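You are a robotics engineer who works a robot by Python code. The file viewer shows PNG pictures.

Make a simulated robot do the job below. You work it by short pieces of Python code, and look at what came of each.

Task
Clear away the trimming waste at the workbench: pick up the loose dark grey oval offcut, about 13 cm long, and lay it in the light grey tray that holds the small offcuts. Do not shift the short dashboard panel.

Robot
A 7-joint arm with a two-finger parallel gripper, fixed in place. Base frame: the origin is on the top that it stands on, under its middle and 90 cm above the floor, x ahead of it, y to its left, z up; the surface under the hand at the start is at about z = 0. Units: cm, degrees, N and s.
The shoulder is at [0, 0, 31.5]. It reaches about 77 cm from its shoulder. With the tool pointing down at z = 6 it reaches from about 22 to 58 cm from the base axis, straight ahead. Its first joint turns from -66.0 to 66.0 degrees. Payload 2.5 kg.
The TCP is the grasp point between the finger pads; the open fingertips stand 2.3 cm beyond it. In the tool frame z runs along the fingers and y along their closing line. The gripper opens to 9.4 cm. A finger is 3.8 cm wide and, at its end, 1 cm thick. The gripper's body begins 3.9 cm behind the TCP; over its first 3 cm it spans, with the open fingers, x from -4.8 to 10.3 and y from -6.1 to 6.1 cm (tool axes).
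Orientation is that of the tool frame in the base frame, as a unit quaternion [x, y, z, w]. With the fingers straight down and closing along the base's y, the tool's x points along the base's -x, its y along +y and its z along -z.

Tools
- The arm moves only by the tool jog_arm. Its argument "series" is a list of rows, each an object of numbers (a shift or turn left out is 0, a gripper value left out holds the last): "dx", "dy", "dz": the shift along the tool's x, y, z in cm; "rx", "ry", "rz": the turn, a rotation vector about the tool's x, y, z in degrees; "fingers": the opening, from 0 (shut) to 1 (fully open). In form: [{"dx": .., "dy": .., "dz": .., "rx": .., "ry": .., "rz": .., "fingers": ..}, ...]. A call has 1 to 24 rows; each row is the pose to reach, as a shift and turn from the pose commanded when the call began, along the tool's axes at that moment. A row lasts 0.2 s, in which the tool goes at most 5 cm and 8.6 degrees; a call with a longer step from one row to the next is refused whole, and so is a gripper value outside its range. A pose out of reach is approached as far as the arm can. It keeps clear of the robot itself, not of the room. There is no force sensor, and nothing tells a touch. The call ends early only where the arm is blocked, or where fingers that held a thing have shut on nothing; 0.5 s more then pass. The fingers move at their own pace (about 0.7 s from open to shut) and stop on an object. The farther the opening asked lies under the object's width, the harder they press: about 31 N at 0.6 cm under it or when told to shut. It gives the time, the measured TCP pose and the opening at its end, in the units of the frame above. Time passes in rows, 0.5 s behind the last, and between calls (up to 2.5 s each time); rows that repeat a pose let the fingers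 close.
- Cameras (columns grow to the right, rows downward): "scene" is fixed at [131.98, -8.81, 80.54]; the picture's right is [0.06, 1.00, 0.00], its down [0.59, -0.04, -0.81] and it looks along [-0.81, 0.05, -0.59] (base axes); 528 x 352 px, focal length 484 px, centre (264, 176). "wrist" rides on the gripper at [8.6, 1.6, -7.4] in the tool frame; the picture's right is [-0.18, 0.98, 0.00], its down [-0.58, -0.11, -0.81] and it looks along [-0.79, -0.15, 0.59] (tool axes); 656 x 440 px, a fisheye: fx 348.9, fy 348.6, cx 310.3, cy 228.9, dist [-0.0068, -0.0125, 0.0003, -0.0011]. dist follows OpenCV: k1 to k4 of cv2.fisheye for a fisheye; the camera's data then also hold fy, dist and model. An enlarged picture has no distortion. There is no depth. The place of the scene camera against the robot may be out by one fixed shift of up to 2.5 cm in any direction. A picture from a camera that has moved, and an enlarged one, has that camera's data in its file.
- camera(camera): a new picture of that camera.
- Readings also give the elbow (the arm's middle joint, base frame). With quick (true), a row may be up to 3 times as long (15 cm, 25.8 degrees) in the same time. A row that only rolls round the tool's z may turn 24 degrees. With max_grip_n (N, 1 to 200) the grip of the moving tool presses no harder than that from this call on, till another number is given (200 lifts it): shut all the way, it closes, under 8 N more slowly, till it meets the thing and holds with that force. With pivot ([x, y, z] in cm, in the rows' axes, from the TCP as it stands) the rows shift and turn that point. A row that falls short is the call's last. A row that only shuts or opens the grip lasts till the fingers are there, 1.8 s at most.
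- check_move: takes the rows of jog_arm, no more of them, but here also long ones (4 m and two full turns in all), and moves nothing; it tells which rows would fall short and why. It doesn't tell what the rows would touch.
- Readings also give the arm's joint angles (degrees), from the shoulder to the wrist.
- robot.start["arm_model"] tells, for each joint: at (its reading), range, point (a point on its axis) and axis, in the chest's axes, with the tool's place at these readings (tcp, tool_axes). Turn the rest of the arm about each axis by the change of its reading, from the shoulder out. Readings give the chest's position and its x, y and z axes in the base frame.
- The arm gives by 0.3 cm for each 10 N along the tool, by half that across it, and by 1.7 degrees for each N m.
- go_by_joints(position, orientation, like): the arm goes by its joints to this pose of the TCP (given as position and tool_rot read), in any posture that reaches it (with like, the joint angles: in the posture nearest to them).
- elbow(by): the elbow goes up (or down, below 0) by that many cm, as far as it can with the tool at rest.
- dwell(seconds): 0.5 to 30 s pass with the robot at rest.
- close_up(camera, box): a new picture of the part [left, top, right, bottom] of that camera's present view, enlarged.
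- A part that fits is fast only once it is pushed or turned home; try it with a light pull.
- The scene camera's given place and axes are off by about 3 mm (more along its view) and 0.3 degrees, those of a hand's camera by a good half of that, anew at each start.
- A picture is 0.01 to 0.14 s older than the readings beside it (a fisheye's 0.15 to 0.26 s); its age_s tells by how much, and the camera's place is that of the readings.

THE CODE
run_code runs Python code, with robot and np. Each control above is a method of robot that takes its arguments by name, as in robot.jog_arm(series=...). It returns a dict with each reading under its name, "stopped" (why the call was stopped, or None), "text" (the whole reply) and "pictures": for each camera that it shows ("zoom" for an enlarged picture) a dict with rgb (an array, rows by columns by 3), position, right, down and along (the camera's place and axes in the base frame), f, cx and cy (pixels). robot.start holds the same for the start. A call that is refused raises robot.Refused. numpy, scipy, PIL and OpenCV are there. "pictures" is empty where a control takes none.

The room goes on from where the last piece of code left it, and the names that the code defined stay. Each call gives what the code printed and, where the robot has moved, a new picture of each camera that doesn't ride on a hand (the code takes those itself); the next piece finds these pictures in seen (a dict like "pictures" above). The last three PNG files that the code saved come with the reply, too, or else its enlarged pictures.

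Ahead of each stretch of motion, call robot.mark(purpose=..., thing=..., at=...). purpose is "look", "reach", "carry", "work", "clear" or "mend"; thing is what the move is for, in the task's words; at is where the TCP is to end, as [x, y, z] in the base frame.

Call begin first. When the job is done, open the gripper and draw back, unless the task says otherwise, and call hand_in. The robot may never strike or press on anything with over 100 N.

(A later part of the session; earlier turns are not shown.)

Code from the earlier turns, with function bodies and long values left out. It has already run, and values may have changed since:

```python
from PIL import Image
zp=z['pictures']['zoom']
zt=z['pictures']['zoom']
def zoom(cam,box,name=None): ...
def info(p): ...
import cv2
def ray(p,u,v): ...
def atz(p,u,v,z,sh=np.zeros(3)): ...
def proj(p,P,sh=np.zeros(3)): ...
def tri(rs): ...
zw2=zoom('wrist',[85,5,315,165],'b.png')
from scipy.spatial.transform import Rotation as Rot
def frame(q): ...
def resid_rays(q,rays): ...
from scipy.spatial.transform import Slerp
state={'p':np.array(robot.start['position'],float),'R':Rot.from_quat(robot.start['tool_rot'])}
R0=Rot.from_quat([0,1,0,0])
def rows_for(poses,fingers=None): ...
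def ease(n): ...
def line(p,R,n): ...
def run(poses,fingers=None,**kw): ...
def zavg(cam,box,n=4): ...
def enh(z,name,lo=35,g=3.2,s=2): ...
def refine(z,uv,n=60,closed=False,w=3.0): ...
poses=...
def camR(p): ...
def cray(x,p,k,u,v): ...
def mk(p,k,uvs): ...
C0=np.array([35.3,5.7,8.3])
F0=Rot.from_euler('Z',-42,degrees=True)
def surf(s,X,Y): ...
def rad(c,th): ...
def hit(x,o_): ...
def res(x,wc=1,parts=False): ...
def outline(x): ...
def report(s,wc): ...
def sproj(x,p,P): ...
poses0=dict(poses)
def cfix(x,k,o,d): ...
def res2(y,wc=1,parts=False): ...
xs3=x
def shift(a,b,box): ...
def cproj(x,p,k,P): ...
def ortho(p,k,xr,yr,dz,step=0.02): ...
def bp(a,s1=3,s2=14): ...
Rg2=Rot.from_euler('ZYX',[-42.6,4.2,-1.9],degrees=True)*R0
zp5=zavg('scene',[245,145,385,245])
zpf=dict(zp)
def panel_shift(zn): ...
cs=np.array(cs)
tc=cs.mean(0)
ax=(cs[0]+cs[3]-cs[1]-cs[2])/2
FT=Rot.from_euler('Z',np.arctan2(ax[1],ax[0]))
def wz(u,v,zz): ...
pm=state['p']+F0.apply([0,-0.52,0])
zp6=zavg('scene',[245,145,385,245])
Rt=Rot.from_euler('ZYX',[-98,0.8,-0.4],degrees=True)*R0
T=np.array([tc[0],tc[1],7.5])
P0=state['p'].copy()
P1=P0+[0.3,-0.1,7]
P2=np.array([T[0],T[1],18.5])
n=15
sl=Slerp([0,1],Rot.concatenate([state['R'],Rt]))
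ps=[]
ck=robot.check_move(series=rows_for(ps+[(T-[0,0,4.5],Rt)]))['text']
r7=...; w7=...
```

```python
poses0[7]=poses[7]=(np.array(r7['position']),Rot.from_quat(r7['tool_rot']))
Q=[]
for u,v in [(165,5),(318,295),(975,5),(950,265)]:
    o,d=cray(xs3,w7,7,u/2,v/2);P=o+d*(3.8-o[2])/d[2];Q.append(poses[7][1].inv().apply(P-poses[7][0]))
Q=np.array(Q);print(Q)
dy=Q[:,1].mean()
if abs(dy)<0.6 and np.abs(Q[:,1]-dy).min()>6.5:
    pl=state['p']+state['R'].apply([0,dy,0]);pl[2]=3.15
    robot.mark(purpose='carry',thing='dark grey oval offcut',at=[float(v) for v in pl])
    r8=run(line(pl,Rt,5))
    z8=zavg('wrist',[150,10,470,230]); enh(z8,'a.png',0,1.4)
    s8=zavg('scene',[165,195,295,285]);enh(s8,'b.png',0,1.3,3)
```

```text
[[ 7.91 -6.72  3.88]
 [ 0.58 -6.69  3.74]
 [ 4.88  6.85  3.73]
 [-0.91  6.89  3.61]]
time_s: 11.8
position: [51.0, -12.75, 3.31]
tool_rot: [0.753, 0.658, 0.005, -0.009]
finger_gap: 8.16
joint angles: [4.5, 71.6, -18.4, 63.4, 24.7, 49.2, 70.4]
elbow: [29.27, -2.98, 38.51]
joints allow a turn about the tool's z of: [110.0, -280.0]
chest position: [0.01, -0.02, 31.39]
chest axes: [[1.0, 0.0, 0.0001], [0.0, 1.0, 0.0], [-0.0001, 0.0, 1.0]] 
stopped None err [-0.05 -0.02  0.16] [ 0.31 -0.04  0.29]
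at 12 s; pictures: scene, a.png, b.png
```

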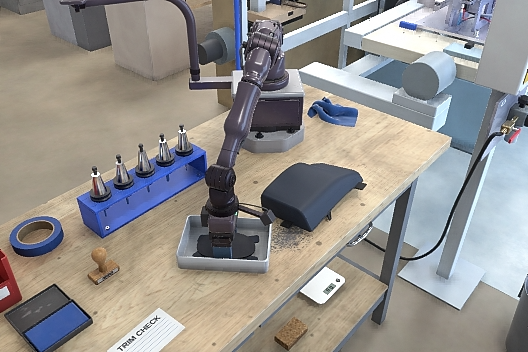

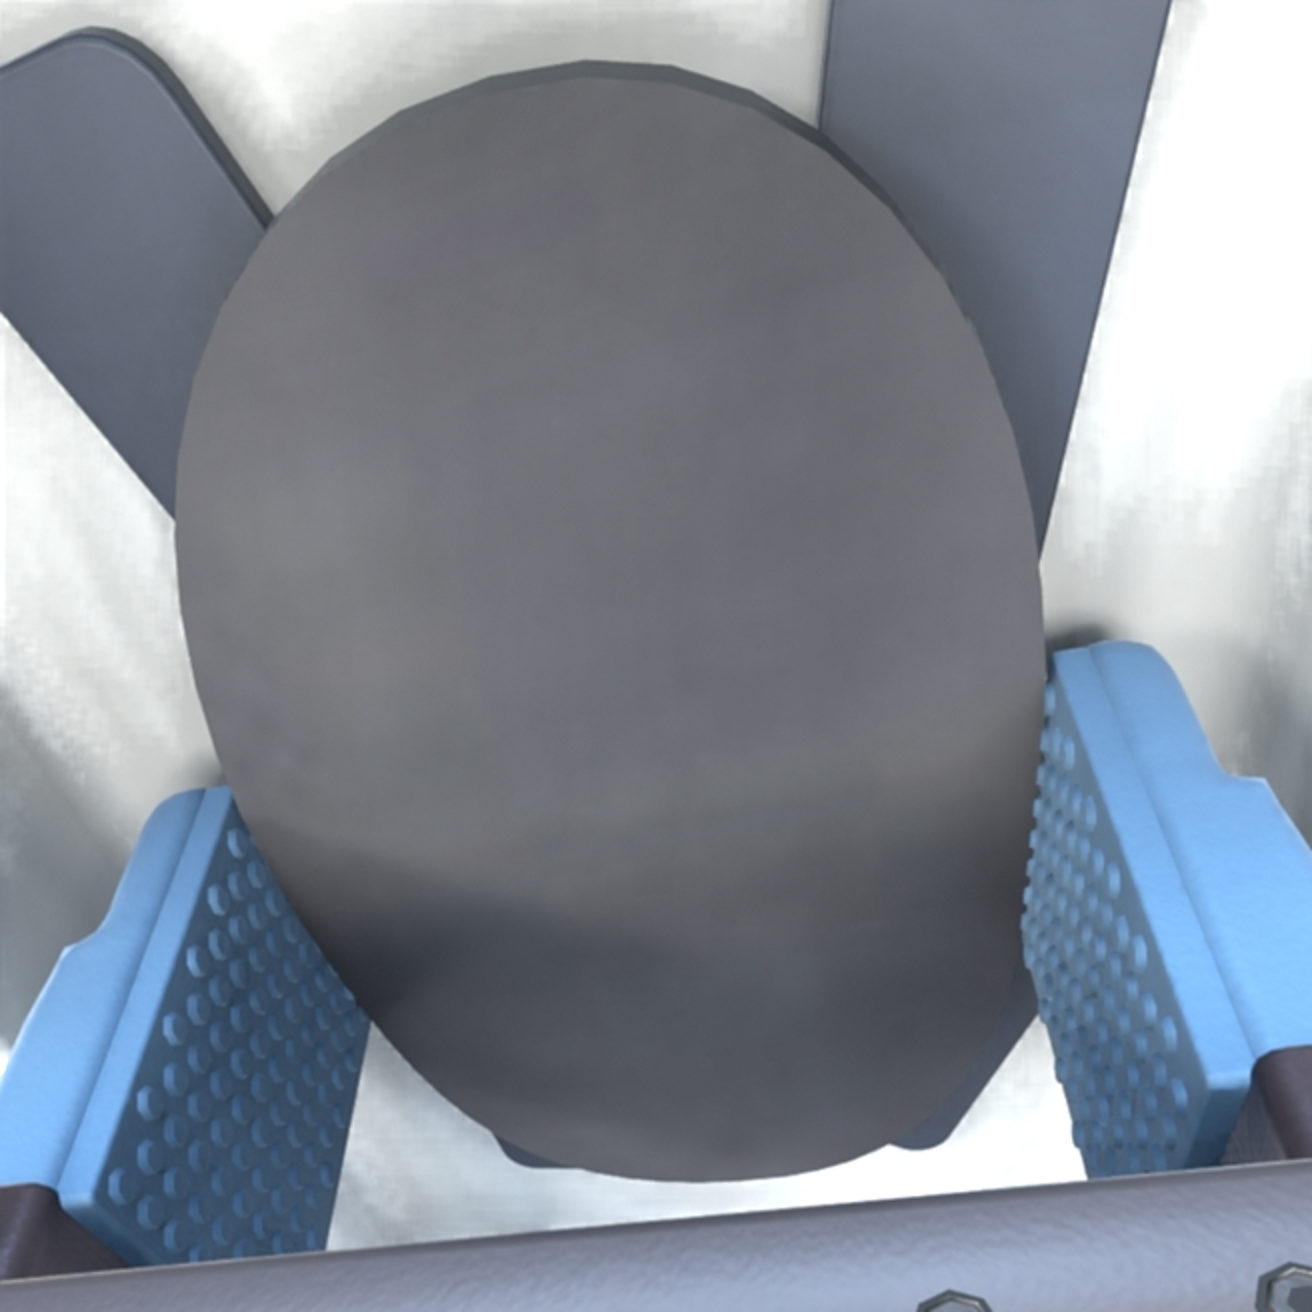

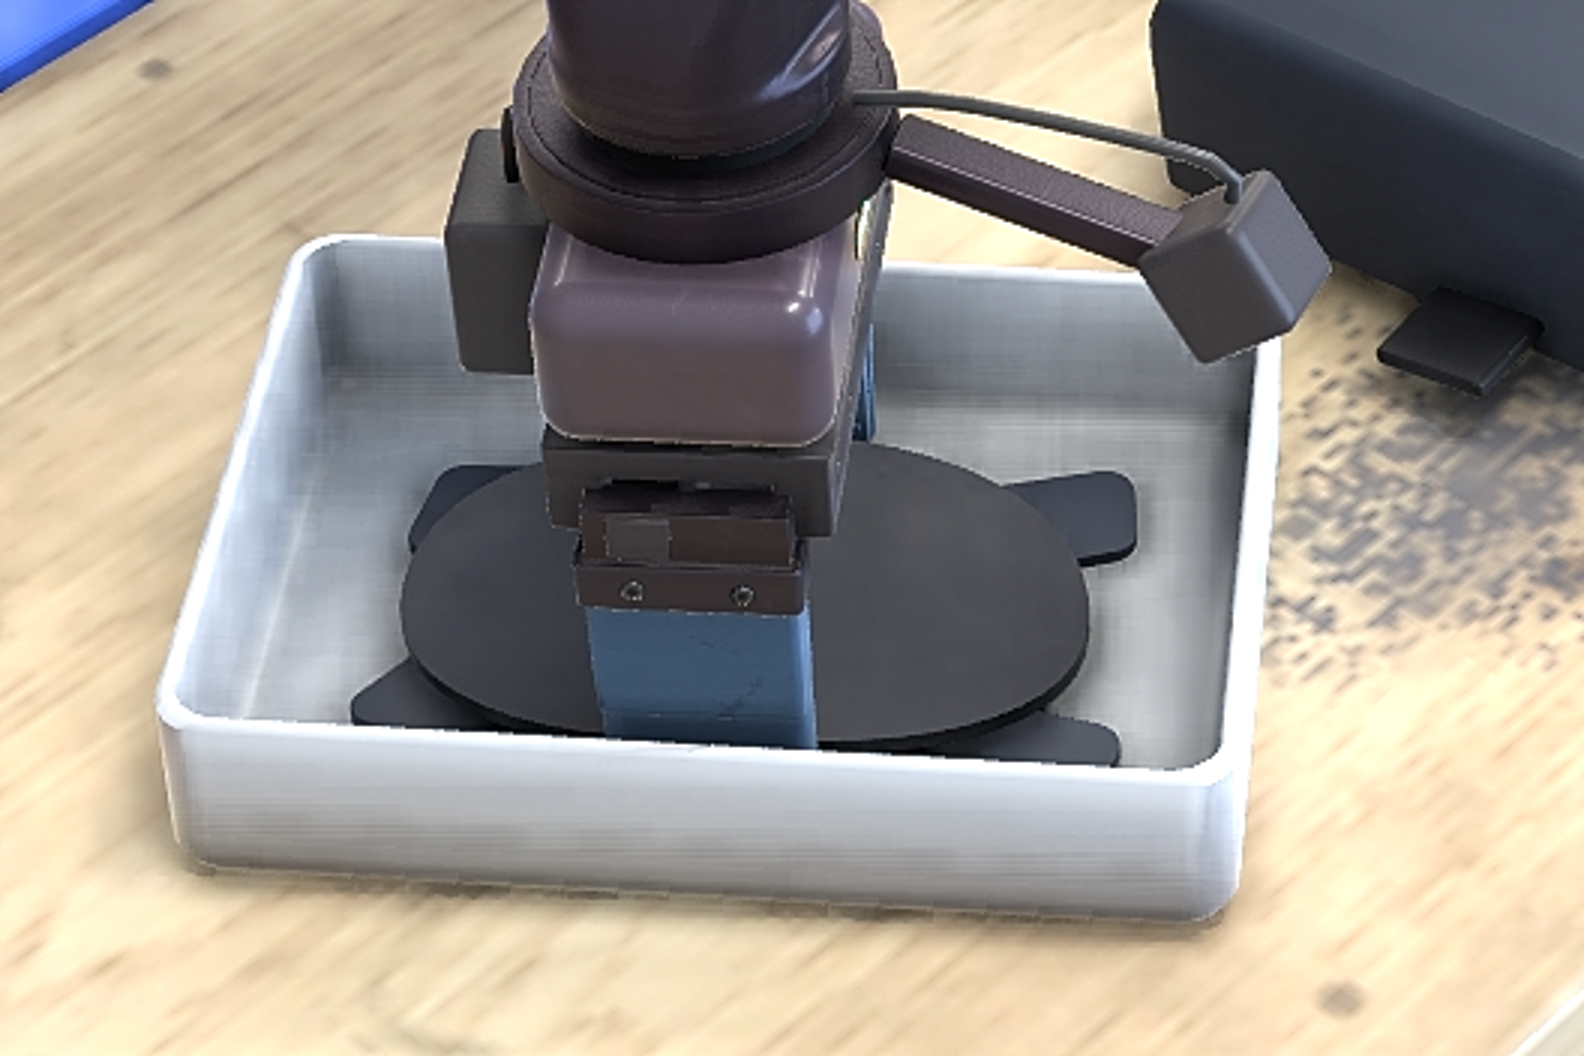

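```python
pl=state['p']-[0,0,0.08];up=pl+[0,0,15]
robot.mark(purpose='clear',thing='dark grey oval offcut',at=[float(v) for v in up])
ps=[(pl,Rt),(pl,Rt),(pl,Rt)]+[(pl+(up-pl)*t,Rt) for t in ease(7)]
r9=run(ps,[1]*len(ps))
s9=zavg('scene',[165,195,295,285]);enh(s9,'a.png',0,1.1,2)
zp9=zavg('scene',[245,145,385,245]);panel_shift(zp9);enh(zp9,'b.png',0,1.1,2)
```

```text
time_s: 14.4
position: [51.21, -12.81, 18.03]
tool_rot: [0.756, 0.654, 0.004, -0.009]
finger_gap: 9.41
joint angles: [2.3, 54.4, -22.1, 67.0, 21.1, 62.9, 72.5]
elbow: [26.02, -2.06, 46.81]
joints allow a turn about the tool's z of: [110.0, -280.0]
chest position: [0.01, -0.02, 31.39]
chest axes: [[1.0, 0.0, 0.0], [0.0, 1.0, 0.0], [0.0, 0.0, 1.0]] 
stopped None err [ 0.16 -0.08 -0.04] [ 0.23  0.05 -0.28]
near tab [1.  0.5] 0.96 [0.05 0.06 0.  ] F0 [-0.    0.08  0.  ] at [10.44  3.49 -6.3 ]
corner [3.   1.75] 0.98 [0.19 0.18 0.  ] F0 [0.02 0.26 0.  ] at [ 6.64  7.57 -8.3 ]
far tab [3.5  1.75] 0.99 [0.23 0.21 0.  ] F0 [0.03 0.31 0.  ] at [-14.29   9.79  -6.3 ]
left corner [3.   1.75] 1.0 [0.21 0.2  0.  ] F0 [0.02 0.29 0.  ] at [ 7.8  -5.51 -8.3 ]
at 14 s; pictures: scene, a.png, b.png
```

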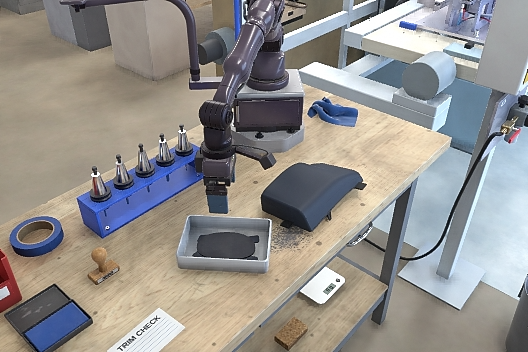

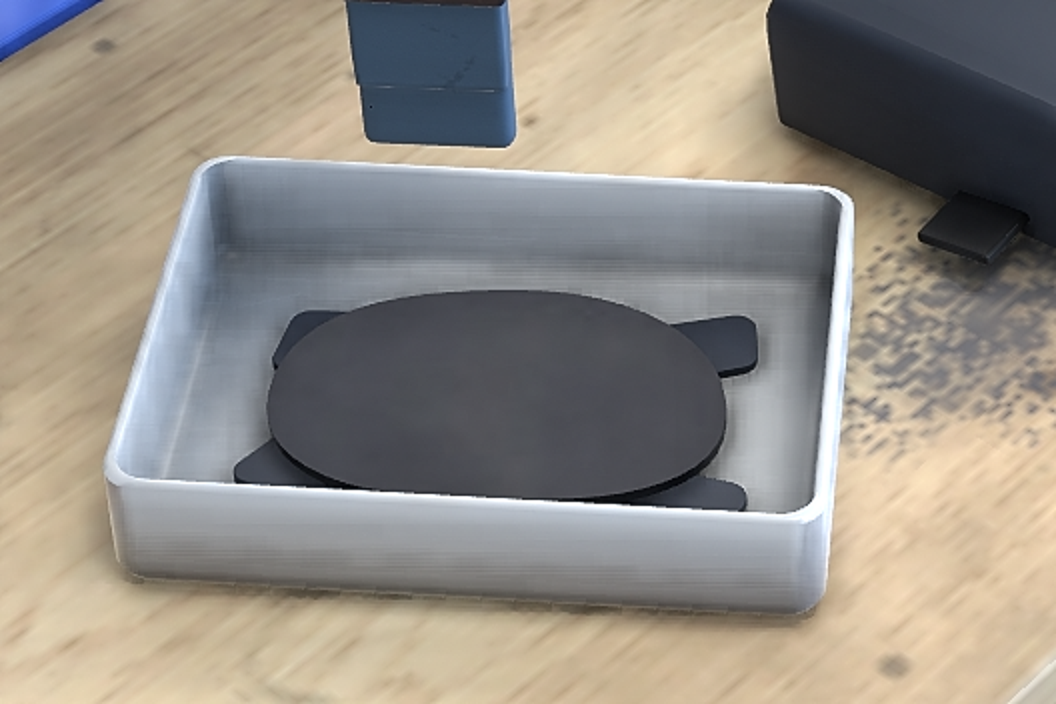

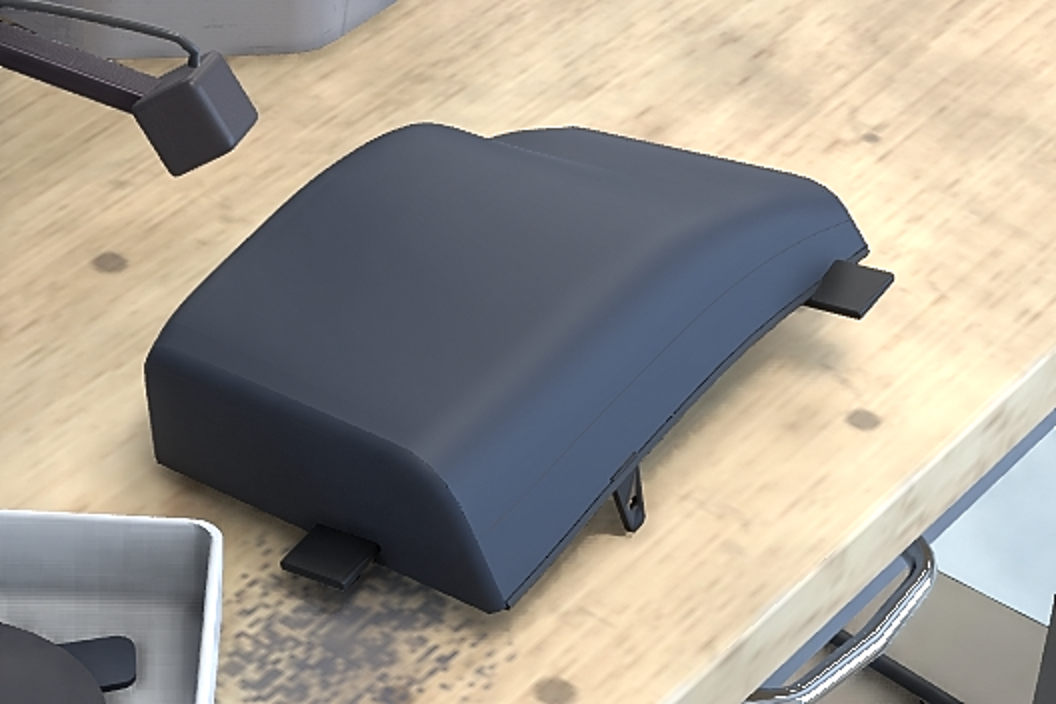

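Request:
hand_in()

```text
Handed in.
```

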